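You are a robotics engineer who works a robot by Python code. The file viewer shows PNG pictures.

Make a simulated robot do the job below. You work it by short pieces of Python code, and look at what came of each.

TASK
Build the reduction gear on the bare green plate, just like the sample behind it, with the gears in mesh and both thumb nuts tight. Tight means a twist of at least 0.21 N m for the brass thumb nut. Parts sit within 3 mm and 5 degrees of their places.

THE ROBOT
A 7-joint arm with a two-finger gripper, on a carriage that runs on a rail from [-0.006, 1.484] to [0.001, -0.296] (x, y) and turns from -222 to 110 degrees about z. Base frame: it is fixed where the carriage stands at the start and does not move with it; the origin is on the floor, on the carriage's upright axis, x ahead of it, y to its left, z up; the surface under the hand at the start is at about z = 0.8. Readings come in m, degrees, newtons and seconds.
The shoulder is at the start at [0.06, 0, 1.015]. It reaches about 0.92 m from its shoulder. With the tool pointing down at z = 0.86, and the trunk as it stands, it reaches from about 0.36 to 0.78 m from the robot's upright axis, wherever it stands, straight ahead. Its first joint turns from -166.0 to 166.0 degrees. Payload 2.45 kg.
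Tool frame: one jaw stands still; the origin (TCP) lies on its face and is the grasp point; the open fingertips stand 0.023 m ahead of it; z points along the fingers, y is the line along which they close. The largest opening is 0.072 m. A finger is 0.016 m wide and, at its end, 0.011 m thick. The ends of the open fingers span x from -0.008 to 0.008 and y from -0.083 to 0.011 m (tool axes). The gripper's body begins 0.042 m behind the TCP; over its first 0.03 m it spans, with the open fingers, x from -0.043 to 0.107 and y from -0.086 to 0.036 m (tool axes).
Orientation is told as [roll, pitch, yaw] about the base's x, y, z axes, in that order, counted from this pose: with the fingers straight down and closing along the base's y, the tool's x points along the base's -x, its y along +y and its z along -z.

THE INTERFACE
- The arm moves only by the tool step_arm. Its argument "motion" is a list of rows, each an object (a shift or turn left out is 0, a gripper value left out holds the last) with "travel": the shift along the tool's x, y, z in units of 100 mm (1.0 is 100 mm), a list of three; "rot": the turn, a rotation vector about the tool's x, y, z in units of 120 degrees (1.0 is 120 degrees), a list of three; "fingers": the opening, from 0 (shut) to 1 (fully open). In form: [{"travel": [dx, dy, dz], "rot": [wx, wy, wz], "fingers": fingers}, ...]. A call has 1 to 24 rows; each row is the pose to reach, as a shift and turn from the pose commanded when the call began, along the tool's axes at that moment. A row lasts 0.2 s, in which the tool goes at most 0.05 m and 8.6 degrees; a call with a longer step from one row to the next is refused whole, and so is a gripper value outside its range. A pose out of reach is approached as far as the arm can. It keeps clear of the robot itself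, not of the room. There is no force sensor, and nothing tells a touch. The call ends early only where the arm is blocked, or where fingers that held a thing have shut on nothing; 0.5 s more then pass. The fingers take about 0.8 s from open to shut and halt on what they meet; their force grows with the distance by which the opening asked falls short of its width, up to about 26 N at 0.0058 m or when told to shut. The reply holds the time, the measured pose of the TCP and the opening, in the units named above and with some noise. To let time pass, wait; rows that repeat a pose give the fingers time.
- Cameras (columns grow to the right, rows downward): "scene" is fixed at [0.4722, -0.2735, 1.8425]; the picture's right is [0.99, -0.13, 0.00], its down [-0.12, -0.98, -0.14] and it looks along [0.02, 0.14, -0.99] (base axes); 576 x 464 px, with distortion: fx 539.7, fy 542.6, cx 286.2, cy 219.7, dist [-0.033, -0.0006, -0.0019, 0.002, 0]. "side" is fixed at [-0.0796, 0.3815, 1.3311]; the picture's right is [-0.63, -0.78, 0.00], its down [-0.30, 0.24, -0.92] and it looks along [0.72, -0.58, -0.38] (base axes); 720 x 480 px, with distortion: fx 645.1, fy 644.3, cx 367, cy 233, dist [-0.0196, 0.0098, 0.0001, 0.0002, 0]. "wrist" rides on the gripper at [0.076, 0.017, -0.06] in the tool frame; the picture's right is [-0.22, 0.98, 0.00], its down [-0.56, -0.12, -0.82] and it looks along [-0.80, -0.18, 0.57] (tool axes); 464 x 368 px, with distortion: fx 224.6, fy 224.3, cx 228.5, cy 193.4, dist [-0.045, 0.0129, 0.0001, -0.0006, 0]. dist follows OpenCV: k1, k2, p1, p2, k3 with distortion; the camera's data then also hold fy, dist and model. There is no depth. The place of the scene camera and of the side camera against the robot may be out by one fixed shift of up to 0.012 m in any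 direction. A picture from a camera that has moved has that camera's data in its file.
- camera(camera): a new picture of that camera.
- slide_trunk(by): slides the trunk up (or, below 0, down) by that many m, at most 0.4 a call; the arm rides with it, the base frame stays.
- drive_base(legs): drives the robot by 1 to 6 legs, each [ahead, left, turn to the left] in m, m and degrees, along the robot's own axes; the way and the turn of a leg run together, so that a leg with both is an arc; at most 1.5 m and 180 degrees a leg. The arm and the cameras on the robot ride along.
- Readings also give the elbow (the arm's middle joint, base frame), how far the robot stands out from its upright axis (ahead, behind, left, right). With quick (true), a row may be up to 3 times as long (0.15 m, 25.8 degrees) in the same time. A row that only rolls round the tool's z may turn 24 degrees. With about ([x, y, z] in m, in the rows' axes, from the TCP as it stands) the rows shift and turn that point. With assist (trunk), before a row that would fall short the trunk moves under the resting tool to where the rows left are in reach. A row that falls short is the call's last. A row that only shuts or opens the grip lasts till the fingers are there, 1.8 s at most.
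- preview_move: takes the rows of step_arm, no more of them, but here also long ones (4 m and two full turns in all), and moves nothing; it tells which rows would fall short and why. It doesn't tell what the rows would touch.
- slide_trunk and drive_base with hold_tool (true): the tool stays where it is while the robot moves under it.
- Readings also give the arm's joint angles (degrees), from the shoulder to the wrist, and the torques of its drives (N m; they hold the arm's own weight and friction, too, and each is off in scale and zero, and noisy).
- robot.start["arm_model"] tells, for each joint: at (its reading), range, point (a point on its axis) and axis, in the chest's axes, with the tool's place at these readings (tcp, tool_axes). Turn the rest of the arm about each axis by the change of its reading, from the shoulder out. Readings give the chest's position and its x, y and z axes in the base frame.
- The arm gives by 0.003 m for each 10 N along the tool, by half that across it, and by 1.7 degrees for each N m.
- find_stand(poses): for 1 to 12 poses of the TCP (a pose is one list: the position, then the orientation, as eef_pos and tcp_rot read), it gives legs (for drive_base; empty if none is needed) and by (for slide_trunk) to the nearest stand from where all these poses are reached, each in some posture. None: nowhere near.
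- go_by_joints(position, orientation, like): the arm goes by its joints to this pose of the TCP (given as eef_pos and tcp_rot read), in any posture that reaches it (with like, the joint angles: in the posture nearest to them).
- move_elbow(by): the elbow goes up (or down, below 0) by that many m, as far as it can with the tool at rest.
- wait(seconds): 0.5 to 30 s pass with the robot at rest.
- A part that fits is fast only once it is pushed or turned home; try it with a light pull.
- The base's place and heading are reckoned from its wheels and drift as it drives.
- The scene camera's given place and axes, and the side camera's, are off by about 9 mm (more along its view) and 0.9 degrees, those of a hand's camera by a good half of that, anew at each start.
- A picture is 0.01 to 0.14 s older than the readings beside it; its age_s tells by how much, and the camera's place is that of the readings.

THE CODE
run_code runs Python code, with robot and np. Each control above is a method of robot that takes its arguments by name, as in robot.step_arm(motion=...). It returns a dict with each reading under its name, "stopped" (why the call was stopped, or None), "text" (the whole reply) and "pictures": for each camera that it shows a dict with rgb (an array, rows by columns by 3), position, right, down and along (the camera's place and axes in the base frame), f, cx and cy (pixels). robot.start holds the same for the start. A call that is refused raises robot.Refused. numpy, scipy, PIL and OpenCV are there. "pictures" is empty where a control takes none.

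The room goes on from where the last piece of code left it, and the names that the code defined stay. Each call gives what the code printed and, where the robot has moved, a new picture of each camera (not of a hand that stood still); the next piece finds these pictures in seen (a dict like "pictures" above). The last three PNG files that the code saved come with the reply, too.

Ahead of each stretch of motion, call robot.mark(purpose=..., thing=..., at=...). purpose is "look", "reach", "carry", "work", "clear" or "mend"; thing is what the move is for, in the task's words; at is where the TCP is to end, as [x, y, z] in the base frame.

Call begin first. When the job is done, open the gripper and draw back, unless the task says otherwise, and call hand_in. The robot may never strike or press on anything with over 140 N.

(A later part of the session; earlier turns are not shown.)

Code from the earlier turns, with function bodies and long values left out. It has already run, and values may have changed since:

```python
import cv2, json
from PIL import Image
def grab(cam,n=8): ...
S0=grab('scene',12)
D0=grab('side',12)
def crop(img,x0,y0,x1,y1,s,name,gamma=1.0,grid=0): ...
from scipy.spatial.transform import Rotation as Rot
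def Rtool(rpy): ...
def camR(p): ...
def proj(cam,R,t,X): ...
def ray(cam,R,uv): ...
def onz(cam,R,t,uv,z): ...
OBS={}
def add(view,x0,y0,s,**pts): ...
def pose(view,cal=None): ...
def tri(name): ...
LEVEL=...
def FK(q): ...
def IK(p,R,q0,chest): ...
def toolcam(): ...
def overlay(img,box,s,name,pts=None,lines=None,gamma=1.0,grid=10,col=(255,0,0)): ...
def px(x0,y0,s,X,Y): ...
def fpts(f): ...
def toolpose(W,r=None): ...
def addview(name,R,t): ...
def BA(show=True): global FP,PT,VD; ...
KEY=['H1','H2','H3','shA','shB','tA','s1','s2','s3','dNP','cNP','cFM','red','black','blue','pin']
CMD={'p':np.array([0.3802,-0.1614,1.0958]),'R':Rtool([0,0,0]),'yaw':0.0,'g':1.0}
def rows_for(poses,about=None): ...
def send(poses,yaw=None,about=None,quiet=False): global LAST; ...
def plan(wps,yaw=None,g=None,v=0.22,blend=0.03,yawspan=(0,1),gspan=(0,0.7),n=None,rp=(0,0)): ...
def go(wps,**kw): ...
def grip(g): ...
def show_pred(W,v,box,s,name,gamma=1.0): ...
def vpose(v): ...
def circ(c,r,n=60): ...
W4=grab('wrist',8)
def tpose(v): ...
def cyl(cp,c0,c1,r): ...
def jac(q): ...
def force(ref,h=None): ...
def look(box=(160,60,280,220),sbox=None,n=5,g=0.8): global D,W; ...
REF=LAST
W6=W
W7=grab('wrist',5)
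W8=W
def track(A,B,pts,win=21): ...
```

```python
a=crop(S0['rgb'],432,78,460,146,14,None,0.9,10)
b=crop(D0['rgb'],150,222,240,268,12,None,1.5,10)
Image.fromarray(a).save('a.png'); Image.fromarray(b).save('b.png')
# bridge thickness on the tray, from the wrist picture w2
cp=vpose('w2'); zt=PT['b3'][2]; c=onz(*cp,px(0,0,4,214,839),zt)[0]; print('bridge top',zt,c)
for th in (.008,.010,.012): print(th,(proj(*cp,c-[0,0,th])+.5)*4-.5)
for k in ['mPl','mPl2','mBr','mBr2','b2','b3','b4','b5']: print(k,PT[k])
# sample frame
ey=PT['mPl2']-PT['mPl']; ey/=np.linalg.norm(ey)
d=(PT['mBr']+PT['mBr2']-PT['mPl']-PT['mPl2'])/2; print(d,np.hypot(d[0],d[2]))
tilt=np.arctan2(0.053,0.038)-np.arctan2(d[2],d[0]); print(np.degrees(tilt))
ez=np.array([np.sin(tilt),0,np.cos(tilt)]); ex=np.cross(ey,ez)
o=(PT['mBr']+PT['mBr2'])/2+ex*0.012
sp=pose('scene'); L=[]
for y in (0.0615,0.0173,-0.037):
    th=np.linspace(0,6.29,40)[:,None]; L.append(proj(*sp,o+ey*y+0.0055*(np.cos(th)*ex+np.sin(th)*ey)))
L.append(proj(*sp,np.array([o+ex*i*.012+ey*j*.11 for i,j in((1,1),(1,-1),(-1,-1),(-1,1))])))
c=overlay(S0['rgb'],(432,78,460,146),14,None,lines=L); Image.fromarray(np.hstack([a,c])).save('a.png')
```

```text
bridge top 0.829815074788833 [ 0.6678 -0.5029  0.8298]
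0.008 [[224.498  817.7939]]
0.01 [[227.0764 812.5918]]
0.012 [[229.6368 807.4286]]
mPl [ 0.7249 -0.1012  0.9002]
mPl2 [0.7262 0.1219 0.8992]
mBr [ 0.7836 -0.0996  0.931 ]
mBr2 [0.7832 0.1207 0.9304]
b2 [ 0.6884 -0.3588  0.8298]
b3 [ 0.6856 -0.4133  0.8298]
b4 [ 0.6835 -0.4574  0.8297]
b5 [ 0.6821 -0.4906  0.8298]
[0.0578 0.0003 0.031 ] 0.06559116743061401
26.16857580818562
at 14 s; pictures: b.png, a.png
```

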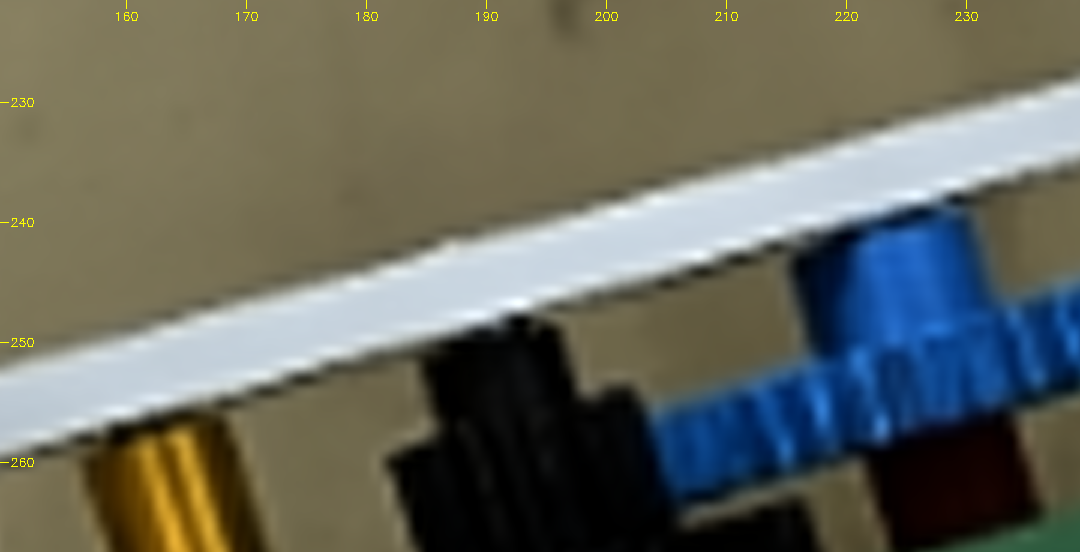

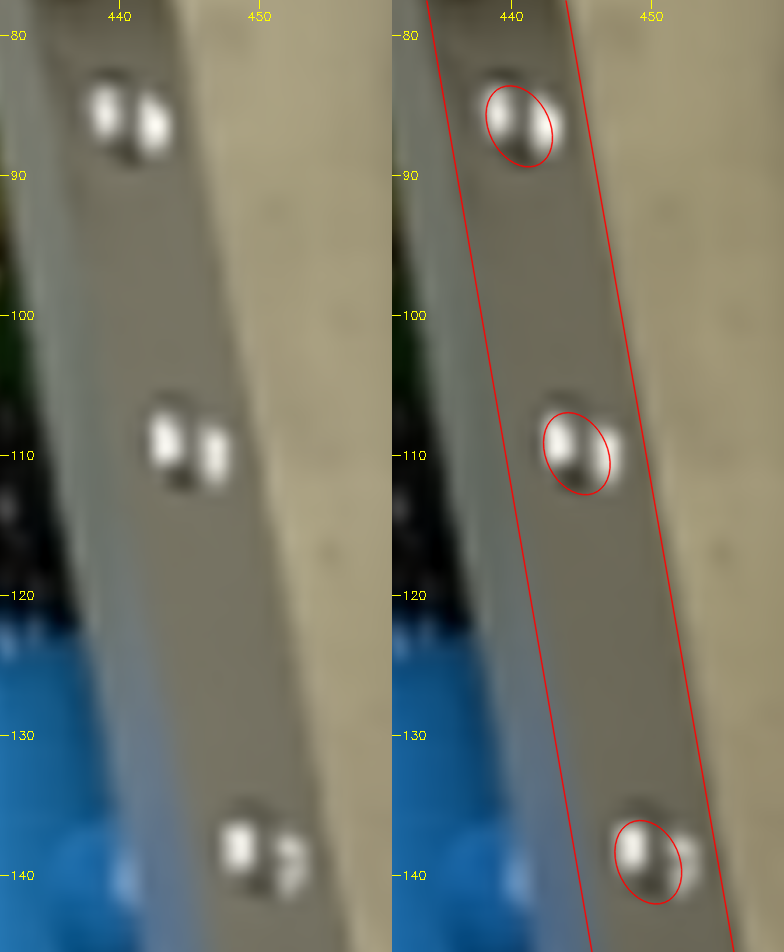

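```python
go([[0.5111,0.0283,0.8698]],v=0.02)
robot.mark(purpose="clear",thing="first shaft",at=[0.511,0.030,0.93])
grip(0.36)
robot.mark(purpose="reach",thing="second shaft",at=[0.635,-0.247,0.876])
g2=PT['s2']+[-0.0005,0.0061,0]; g2[2]=0.8763
go([[0.5111,0.0298,0.876],[0.5111,0.0298,0.945],[g2[0],g2[1]+0.002,0.945],[g2[0],g2[1]+0.002,0.908]],v=0.2,blend=[0.003,0.03,0.03])
look(); addview('w9',LAST['mR'],LAST['mt']); W9=W
print(proj(*pose('w9'),PT['s2']))
```

```text
t 14.2 cmd [0.5111 0.0283 0.8698] err mm [-0.2 -0.9  1.9] [ 0.6 -1.1  0.4] rot err [-0.03  0.08  0.01] w 0.0087 
   q [-25.4, 40.1, 1.9, 105.9, -12.4, 39.5, 18.5] tau [-0.22, -14.25, 0.51, -5.94, -0.15, 0.15, -0.17] trunk [0.0026, -0.1981, 1.0137]
t 15.0 cmd [0.5111 0.0283 0.8698] err mm [-1.9 -0.7  0.7] [ 0.6 -1.2  0.1] rot err [-0.02  0.13  0.06] w 0.0253 
   q [-25.4, 40.2, 1.9, 105.9, -12.3, 39.3, 18.5] tau [0.03, -15.25, 1.01, -5.75, -0.04, -0.04, -0.1] trunk [0.0027, -0.1981, 1.0137]
t 18.6 cmd [ 0.6353 -0.2452  0.908 ] err mm [-0.1 -1.2  0.2] [ 1.2 -1.  -0.7] rot err [-0.03  0.07  0.08] w 0.0253 
   q [5.7, 44.2, 1.5, 88.0, -16.2, 55.7, -18.5] tau [0.08, -17.4, 0.77, -7.28, -0.07, -0.09, -0.02] trunk [0.0026, -0.1981, 1.0137]
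[[213.1469 143.0308]]
at 19 s; pictures: scene, wrist, side, a.png
```

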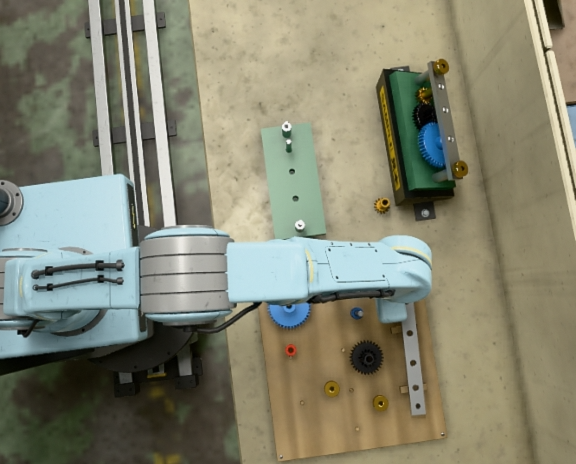

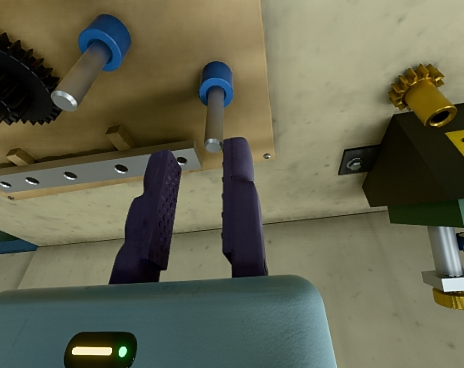

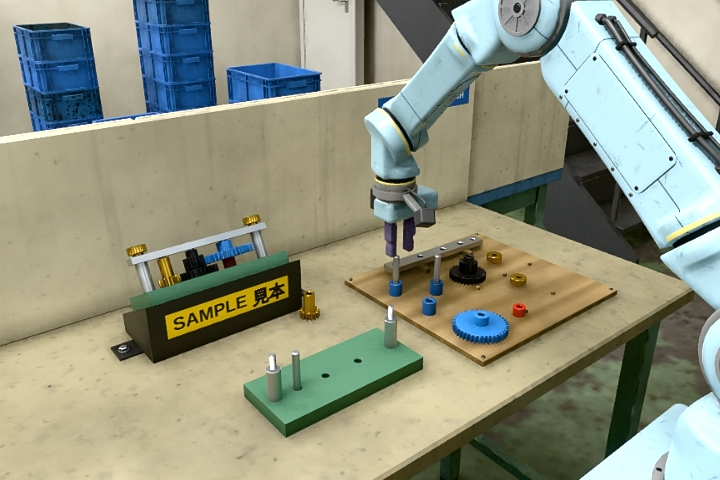

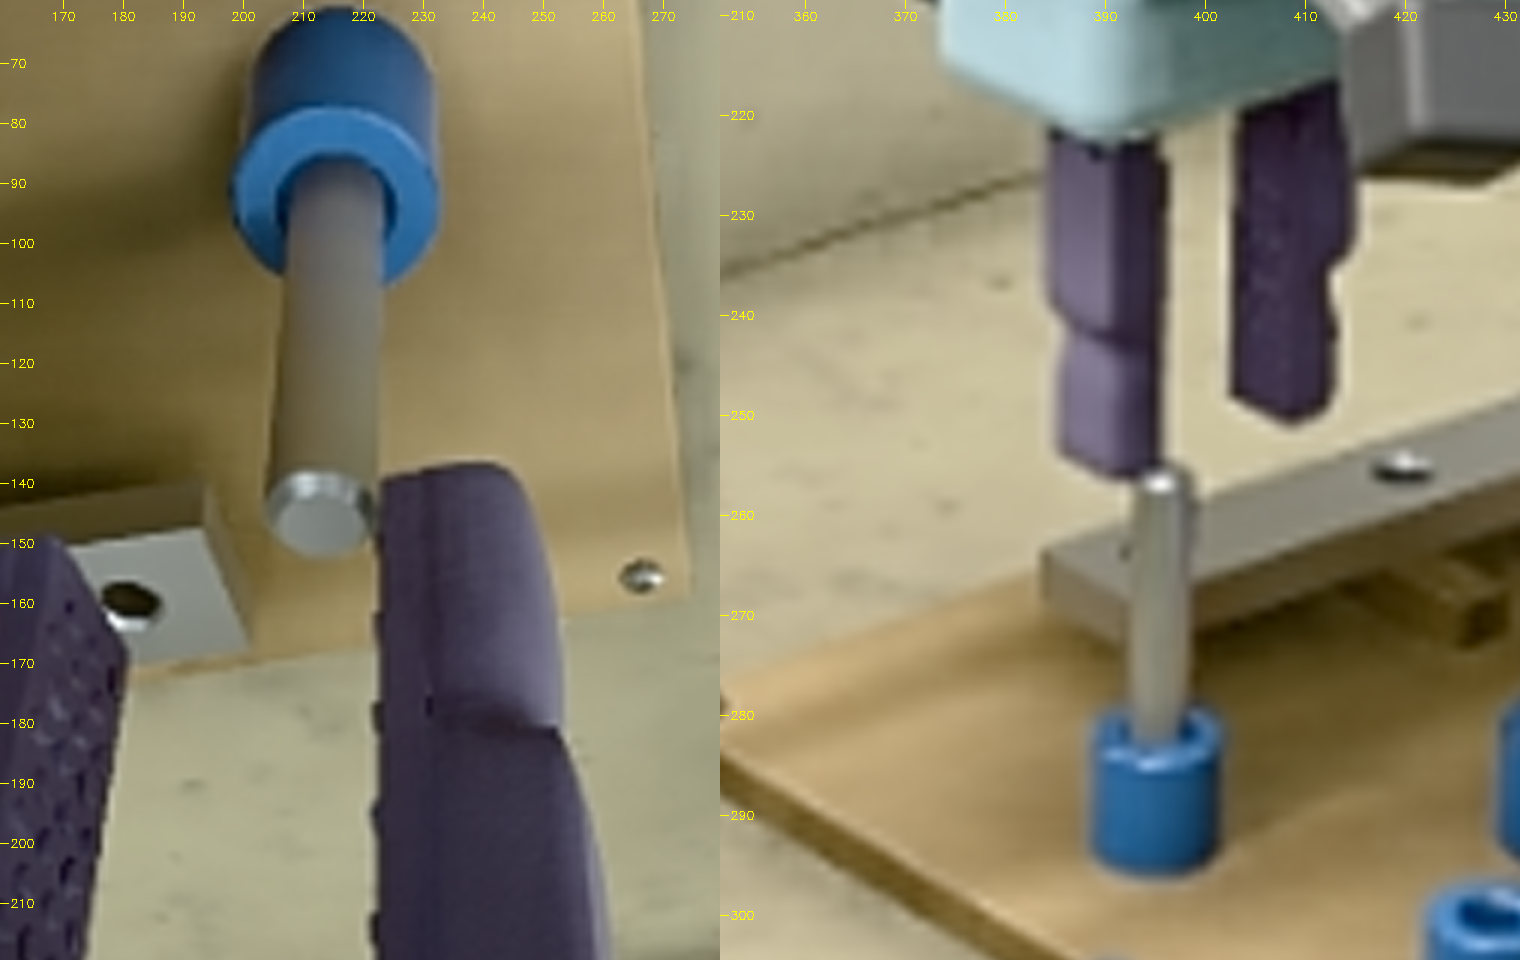

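```python
show_pred(W9,'w9',(0,0,280,220),5,'a.png',0.8); show_pred(W9,'w9',(330,50,464,320),4,'b.png',0.7)
```

```text
{'b2': [601.0, 842.0], 'b3': [344.0, 876.0], 'b4': [154.0, 901.0], 'b5': [20.0, 920.0], 's2': [1068.0, 717.0], 's3': [313.0, 498.0], 'sFM': [51.0, 987.0], 'sFP': [1331.0, 778.0]}
{'mBox': [475.0, 592.0], 'mBr': [453.0, 966.0], 'pin': [444.0, 266.0]}
at 19 s; pictures: a.png, b.png
```

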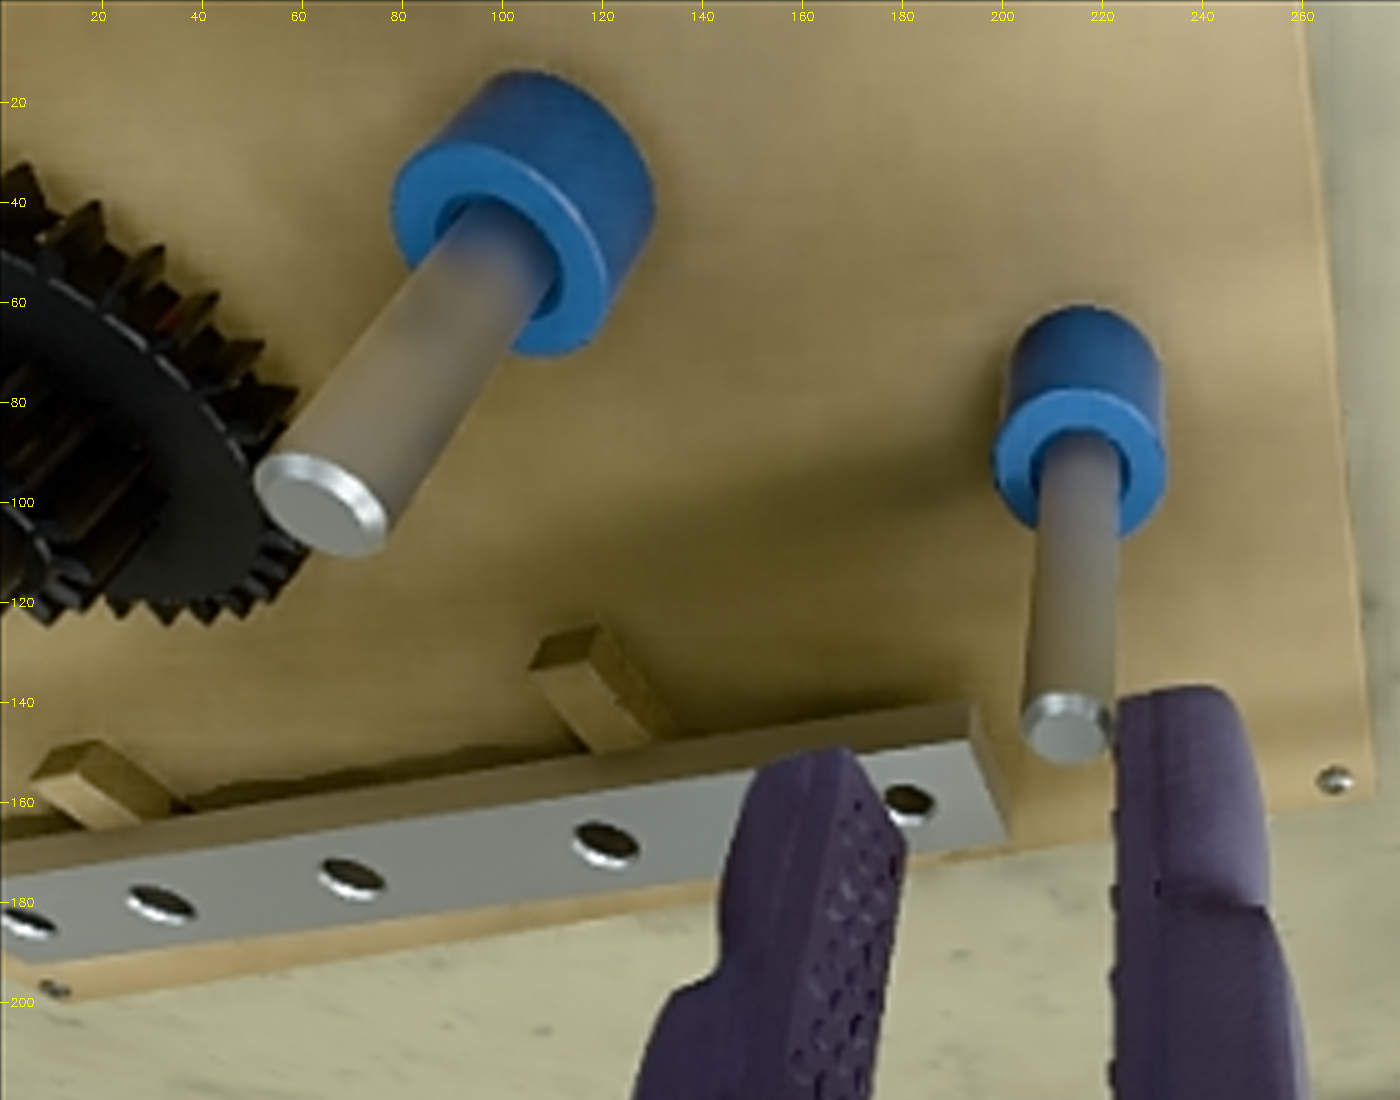

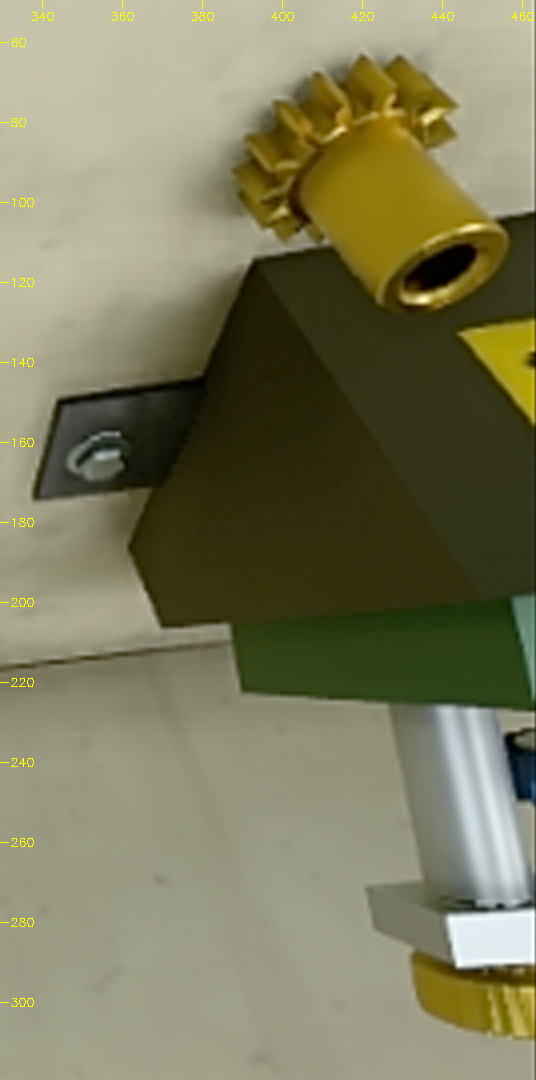

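```python
for v in('side','w0','w1'):
    for k in('s1','s2','s3'): OBS.pop((v,k),None)
add('w9',0,0,5,b2=(606,845),b3=(352,879),b4=(162,905),b5=(29,924),s2=(1066,737),s3=(316,514),sFM=(55,990),sFP=(1335,780),b1=(909,805))
add('w9',330,50,4,pin=(445,269),mBox=(482,597),mBr=(455,967))
add('w3',160,80,6,s1=(331,692)); add('w2',0,0,4,b1=(837,799)); add('scene',250,250,5,b1=(782,260)); add('w1',40,0,3,b1=(477,539))
LEVEL[5].append('b1')
BA(KEY+['shB','tB','b1','b5','nut1','nut2'])
R,t=tpose('w9'); print('s2-t',PT['s2']-t,'t-cmd',t-CMD['p']); R,t=tpose('w3'); print('s1-t',PT['s1']-t); R,t=tpose('w4'); print('H1-t',PT['H1']-t)
```

```text
fingers [[0.2, 0.1], [-0.4, -0.3], [-0.2, -0.1], [-0.1, 0.3], [0.3, -0.7], [0.1, 0.5]] [[0.3, -0.2], [-0.2, 0.4], [-0.1, -0.2]] [ 0.0076  0.0229  0.0005  0.0078 -0.0309]
scene rms 0.19 {'mPl2': [-0.2, 0.6]} 
side rms 0.17 {} 
w0 rms 0.29 {'tB': [-0.3, 1.0]} [-0.     -0.      0.001  -0.0005  0.0002  0.0001]
w1 rms 0.2 {} [ 0.0001  0.0003 -0.0002 -0.0001  0.0007 -0.0001]
w2 rms 0.18 {} [ 0.0001  0.0001  0.0007  0.0002 -0.      0.0011]
w3 rms 0.19 {} [ 0.0005  0.     -0.      0.0006 -0.0007  0.0002]
w4 rms 0.12 {} [-0.0002 -0.0002 -0.0005 -0.     -0.0001  0.0004]
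w9 rms 0.15 {} [-0.0005 -0.0002 -0.0004 -0.0005 -0.0005 -0.0018]
{'scene': array([ 0.0018, -0.0114, -0.0132,  0.0026, -0.0056,  0.0041]), 'wrist': array([ 0.001 , -0.0036,  0.0015, -0.0111, -0.0007,  0.0056]), 'side': array([-0.0036,  0.0043,  0.0091, -0.0104,  0.001 , -0.0048])} [0.0003 0.0004 0.0008 0.0012 0.0013 0.0011]
H1 [0.5104 0.0224 0.8188] [0.0007 0.0005 0.0008]
H2 [ 0.5107 -0.0217  0.8188] [0.0007 0.0005 0.0008]
H3 [ 0.5109 -0.0762  0.8188] [0.0007 0.0005 0.0008]
b1 [ 0.6915 -0.3004  0.8294] [0.0008 0.0006 0.0008]
b5 [ 0.6828 -0.4906  0.8295] [0.0008 0.0008 0.0008]
black [ 0.6035 -0.3929  0.8504] [0.0008 0.0007 0.0008]
blue [ 0.4716 -0.2794  0.8361] [0.0007 0.0006 0.0009]
cFM [ 0.5613 -0.1512  0.8189] [0.0006 0.0005 0.0007]
cNP [0.4607 0.0719 0.8188] [0.0007 0.0006 0.0008]
dNP [0.4606 0.072  0.7999] [0.0008 0.0006 0.0008]
nut1 [ 0.5305 -0.4402  0.8239] [0.0008 0.0007 0.0008]
nut2 [ 0.6166 -0.4777  0.8238] [0.0008 0.0008 0.0008]
pin [ 0.678  -0.1099  0.8408] [0.0007 0.0005 0.0008]
red [ 0.4642 -0.3604  0.8243] [0.0007 0.0007 0.0009]
s1 [ 0.5567 -0.2541  0.8788] [0.0007 0.0005 0.0008]
s2 [ 0.6366 -0.254   0.8788] [0.0007 0.0005 0.0008]
s3 [ 0.5968 -0.309   0.8786] [0.0007 0.0005 0.0008]
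shA [0.5101 0.0555 0.8619] [0.0007 0.0005 0.0008]
shB [ 0.511  -0.134   0.8618] [0.0007 0.0005 0.0008]
tA [0.5102 0.0554 0.8837] [0.0007 0.0005 0.0008]
tB [ 0.5109 -0.134   0.8834] [0.0007 0.0005 0.0008]
s2-t [ 0.0012 -0.0075 -0.0286] t-cmd [ 0.     -0.0013 -0.0006]
s1-t [-0.0002 -0.005   0.0024]
H1-t [ 0.0007 -0.0041 -0.0854]
at 19 s; pictures: none, as the robot has not moved
```

```python
go([[0.6366,-0.2462,0.894],[0.6366,-0.2475,0.8768]],v=0.07,blend=0.01)
grip(0)
robot.mark(purpose="carry",thing="second shaft",at=[0.5114,-0.0158,0.870])
go([[0.6366,-0.2475,0.968],[0.5114,-0.0158,0.968],[0.5114,-0.0158,0.905]],v=0.2,blend=0.04)
look(n=8); addview('w10',LAST['mR'],LAST['mt']); W10=W
print('hole, shaft end, shaft top vs first time',track(W4,W,[(220,83)],15),track(W4,W,[(218,110),(215,195)],21))
a=crop(W4['rgb'],190,65,250,205,8,None,0.8,10); b=crop(W['rgb'],190,65,250,205,8,None,0.8,10); Image.fromarray(np.hstack([a,b])).save('b.png')
```

```text
t 19.8 cmd [ 0.6366 -0.2475  0.8768] err mm [-1.2 -1.2 -0.8] [-0.1 -0.7 -1.6] rot err [-0.02  0.09 -0.05] w 0.0253 
   q [5.9, 47.1, 1.5, 88.5, -15.2, 51.8, -17.4] tau [-0.19, -16.68, 0.65, -7.54, -0.07, -0.19, -0.07] trunk [0.0027, -0.1981, 1.0137]
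t 20.5 cmd [ 0.6366 -0.2475  0.8768] err mm [-1.1 -1.2 -0.9] [-0.  -0.8 -1.7] rot err [-0.03  0.09 -0.05] w 0.0085 
   q [5.8, 47.1, 1.5, 88.5, -15.2, 51.8, -17.4] tau [0.06, -17.45, 0.98, -7.27, -0.06, -0.1, -0.1] trunk [0.0027, -0.1981, 1.0137]
t 23.6 cmd [ 0.5114 -0.0158  0.905 ] err mm [ 0.1 -1.4 -1.3] [ 0.2 -2.3 -0.8] rot err [0.01 0.07 0.  ] w 0.0085 
   q [-20.4, 34.9, 2.1, 109.0, -12.9, 42.0, 12.9] tau [0.29, -14.8, 0.74, -6.17, -0.02, -0.03, -0.05] trunk [0.0027, -0.1981, 1.0137]
hole, shaft end, shaft top vs first time [[-0.9800000190734863, -2.009999990463257]] [[-0.0, -2.569999933242798], [-0.03999999910593033, 0.1599999964237213]]
at 24 s; pictures: scene, wrist, side, a.png, b.png
```

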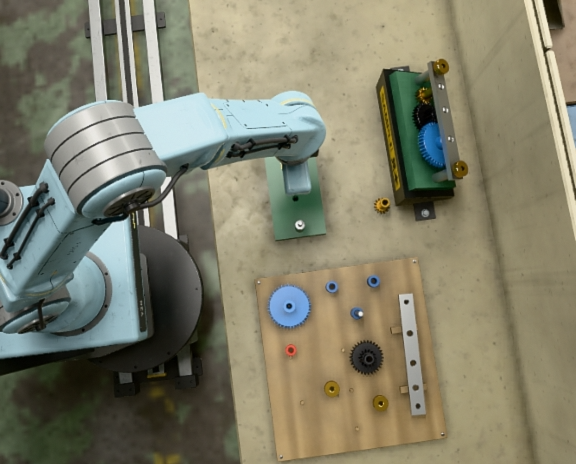

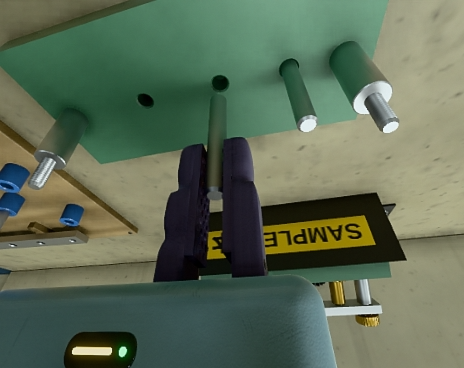

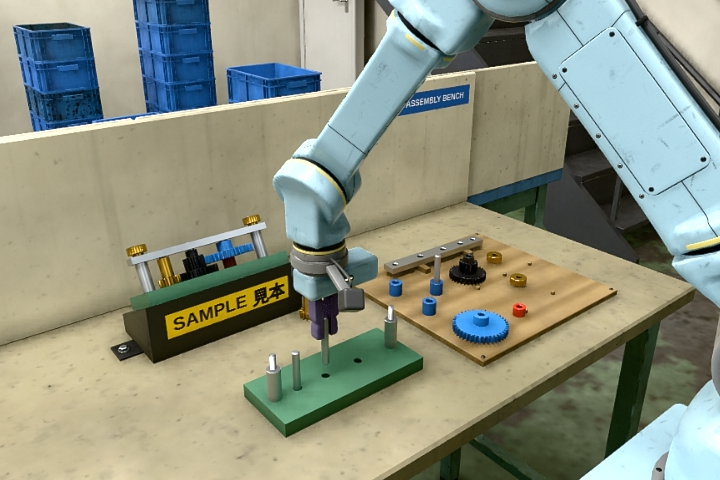

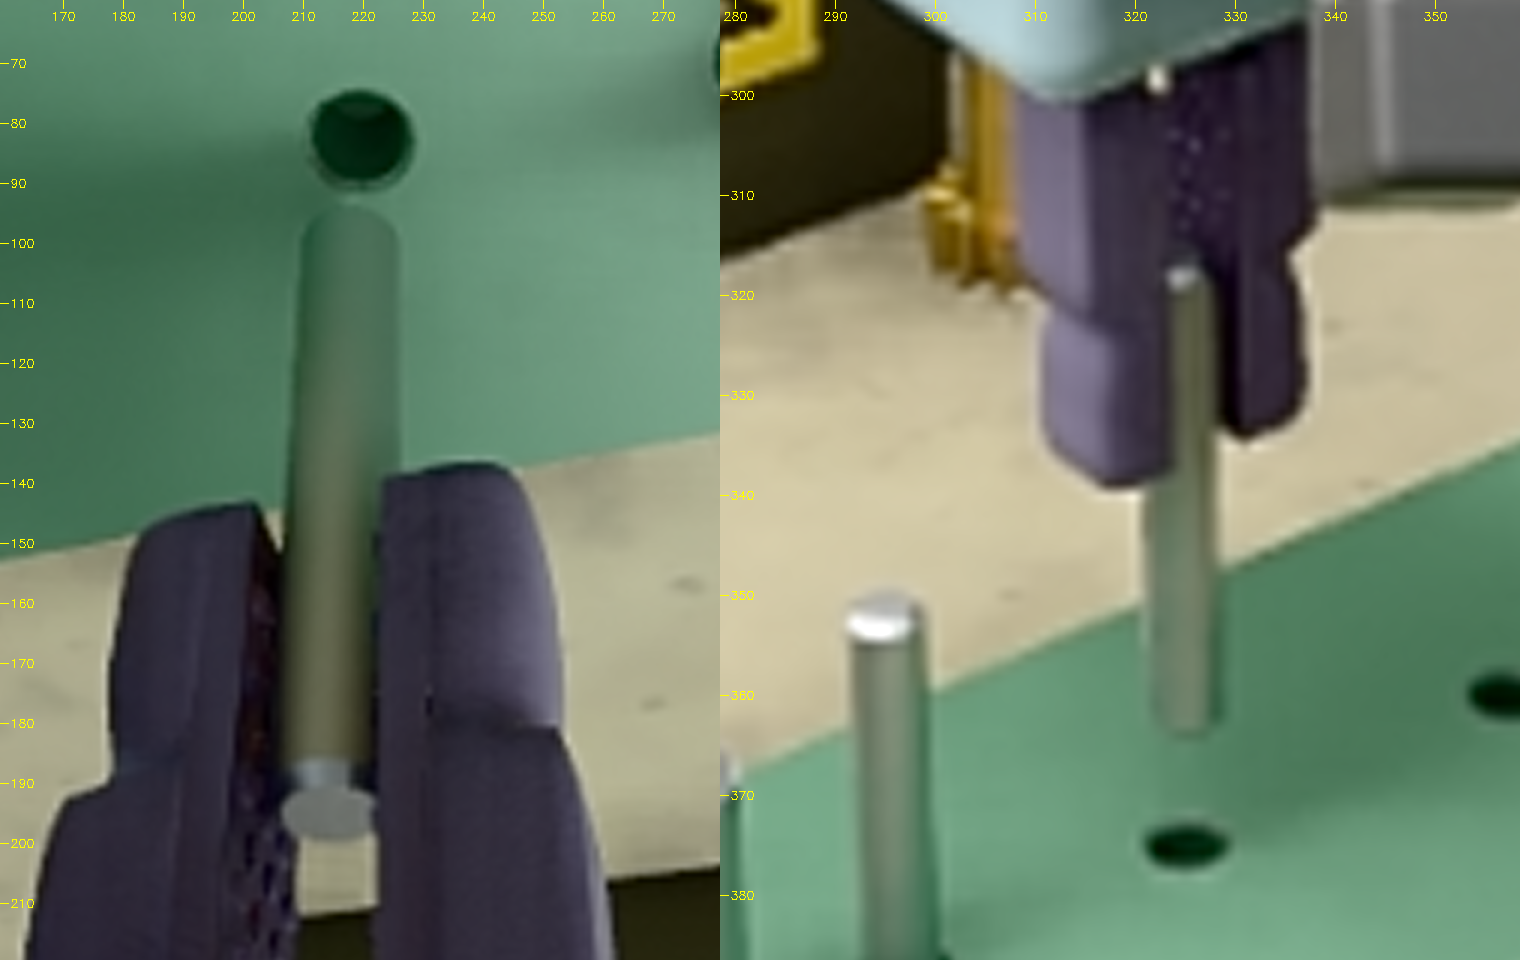

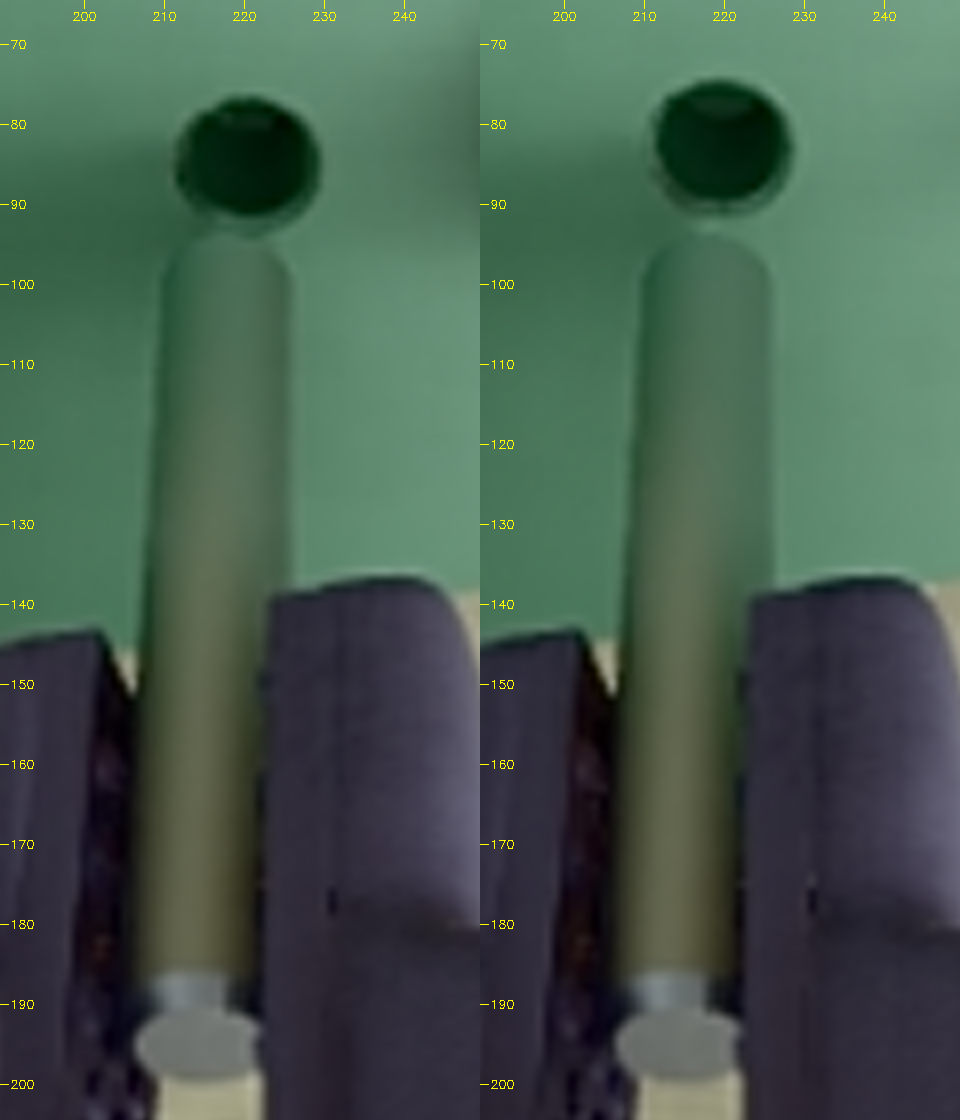

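```python
REF=LAST
go([[0.5109,-0.0152,0.893],[0.5109,-0.0152,0.8675]],v=0.035,blend=0.004); force(REF); look()
show_pred(W10,'w10',(0,20,440,260),3,'b.png')
```

```text
t 25.3 cmd [ 0.5109 -0.0152  0.8675] err mm [ 0.  -2.   3.3] [-0.9 -1.3  3.2] rot err [-0.01 -0.04 -0.05] w 0.0085 
   q [-20.8, 38.5, 1.8, 109.8, -11.7, 36.7, 14.7] tau [-0.32, -11.45, 0.98, -4.38, 0.07, -0.34, -0.05] trunk [0.0023, -0.1983, 1.0139]
   F on tool [-0.7 -1.2  8. ] dtau [-0.61  3.35  0.24  1.79  0.09 -0.31  0.  ]
{'H1': [868.0, 143.0], 'H2': [661.0, 189.0], 'H3': [435.0, 242.0], 'b1': [218.0, 662.0], 'b2': [122.0, 669.0], 'b3': [37.0, 676.0], 'cFM': [303.0, 433.0], 'cFP': [1068.0, 297.0], 'dNM': [19.0, 64.0], 'pin': [557.0, 638.0], 's2': [159.0, 718.0], 'sFP': [390.0, 639.0], 'shA': [1119.0, 232.0], 'shB': [151.0, 418.0], 'tA': [1175.0, 321.0], 'tB': [102.0, 499.0]}
at 25 s; pictures: scene, wrist, side, a.png, b.png
```

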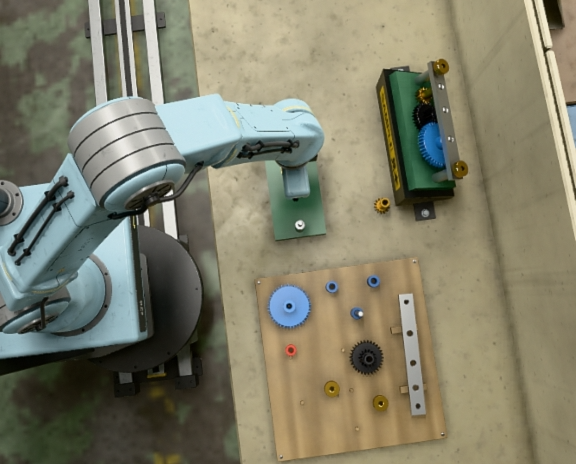

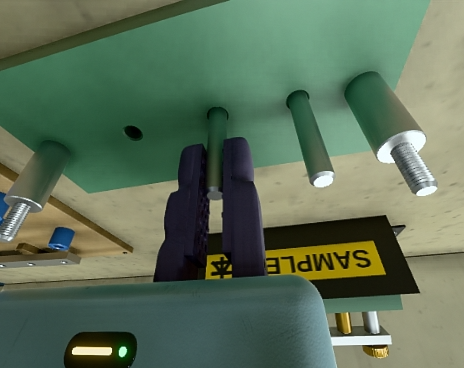

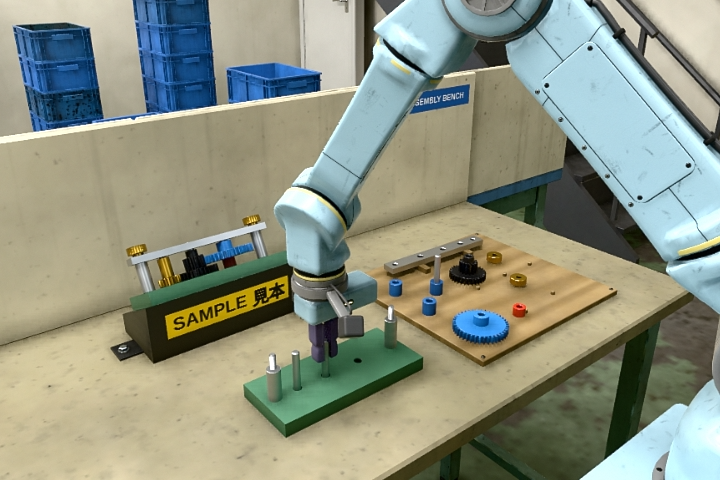

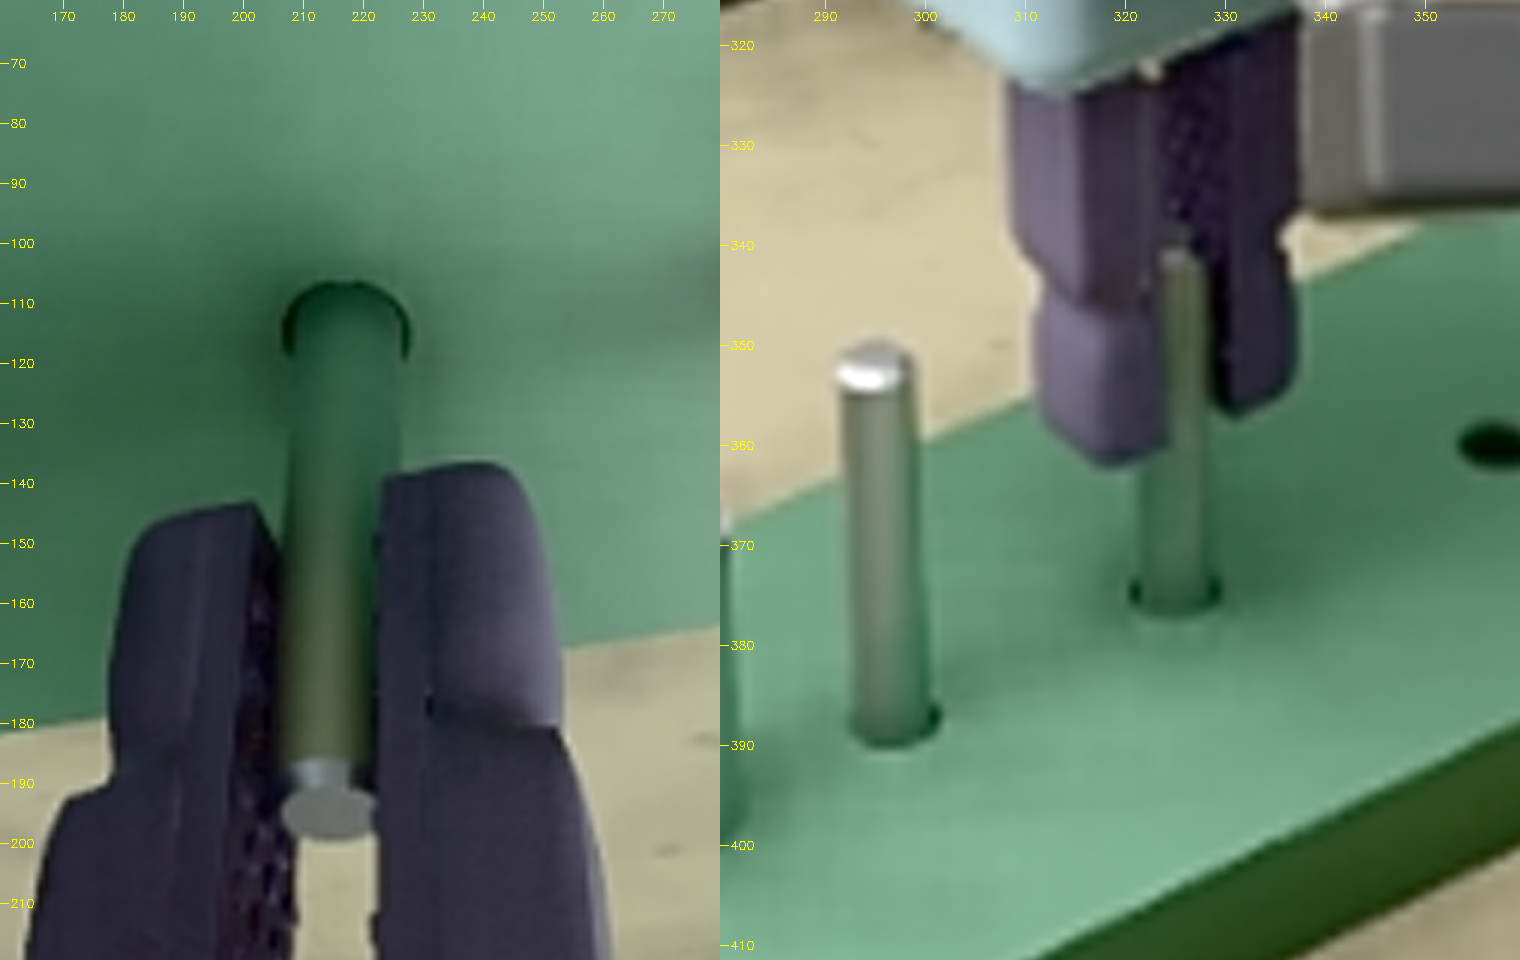

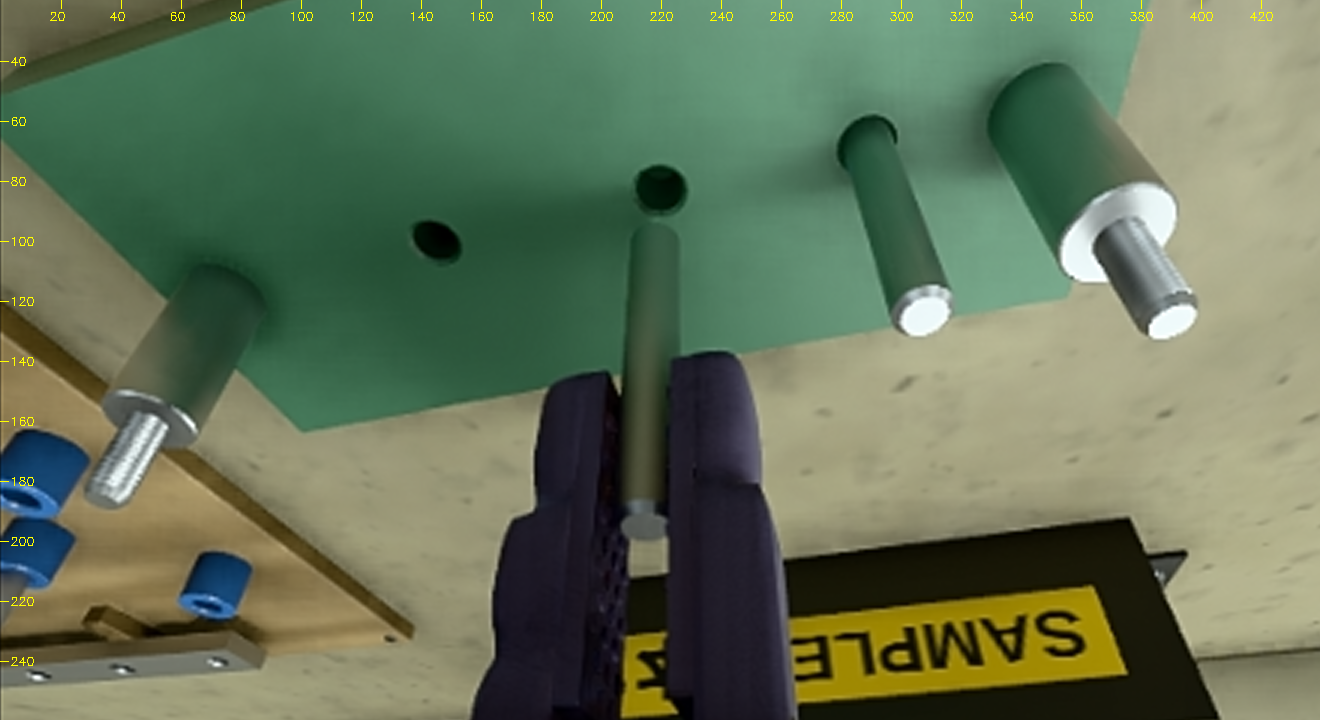

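```python
W11=W; addview('w11',LAST['mR'],LAST['mt'])
add('w10',0,20,3,H2=(659.5,190),H3=(436,242),cFM=(302,433),cFP=(1067,297),shA=(1118,232),shB=(151,418),tA=(1172,321),tB=(104,496),b1=(217,662),b2=(121,669),b3=(37,676),sFP=(390,639),S1=(925,316))
robot.mark(purpose="clear",thing="second shaft",at=[0.511,-0.014,0.93])
send([(np.array([0.5109,-0.0152,0.8702]),CMD['R'],0.36)]*1)
robot.mark(purpose="reach",thing="third shaft",at=[0.5967,-0.3027,0.8768])
go([[0.5109,-0.0137,0.876],[0.5109,-0.0137,0.945],[0.5967,-0.3005,0.945],[0.5967,-0.3008,0.895],[0.5967,-0.3027,0.8768]],v=0.17,blend=[0.003,0.03,0.025,0.005])
grip(0)
assert 0.007<LAST['gripper_width']<0.0105
robot.mark(purpose="carry",thing="third shaft",at=[0.511,-0.0697,0.870])
go([[0.5967,-0.3027,0.972],[0.511,-0.0697,0.972],[0.511,-0.0697,0.905]],v=0.2,blend=0.033)
look(n=8); addview('w12',LAST['mR'],LAST['mt']); W12=W
print('hole, shaft top vs second time',track(W10,W,[(219,83),(215,195)],17))
a=crop(W10['rgb'],190,65,250,205,8,None,0.8,10); b=crop(W['rgb'],190,65,250,205,8,None,0.8,10); Image.fromarray(np.hstack([a,b])).save('b.png')
```

```text
t 26.1 cmd [ 0.5109 -0.0152  0.8702] err mm [-0.4 -0.3 -0.2] [ 1.  -1.1 -1.3] rot err [-0.1   0.02 -0.  ] w 0.0257 
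   q [-20.9, 38.6, 1.8, 109.8, -11.7, 36.6, 14.9] tau [0.21, -14.87, 1.0, -5.56, -0.02, -0.02, -0.12] trunk [0.0027, -0.1981, 1.0137]
t 30.1 cmd [ 0.5967 -0.3027  0.8768] err mm [-1.  -0.9  0.5] [ 0.3 -1.5 -1.7] rot err [-0.03 -0.01 -0.03] w 0.0257 
   q [11.9, 43.6, 1.3, 96.5, -13.5, 46.4, -21.9] tau [-0.03, -16.47, 0.66, -7.03, -0.21, 0.01, -0.14] trunk [0.0028, -0.1981, 1.0137]
t 30.9 cmd [ 0.5967 -0.3027  0.8768] err mm [-1.  -1.1  0.6] [ 0.2 -1.6 -1.5] rot err [-0.09 -0.01 -0.03] w 0.0087 
   q [11.9, 43.6, 1.3, 96.5, -13.6, 46.4, -21.9] tau [-0.2, -16.1, 0.97, -6.59, -0.02, -0.07, -0.07] trunk [0.0027, -0.1981, 1.0137]
t 34.0 cmd [ 0.511  -0.0697  0.905 ] err mm [ 0.7 -1.1  0.1] [-0.2  0.4 -1.3] rot err [-0.03  0.03 -0.02] w 0.0087 
   q [-14.3, 33.1, 2.3, 112.8, -12.5, 39.5, 7.9] tau [-0.1, -14.02, 1.02, -5.73, -0.01, -0.02, -0.06] trunk [0.0027, -0.1981, 1.0137]
hole, shaft top vs second time [[-1.4500000476837158, 1.3799999952316284], [0.019999999552965164, 8.710000038146973]]
at 34 s; pictures: scene, wrist, side, a.png, b.png
```

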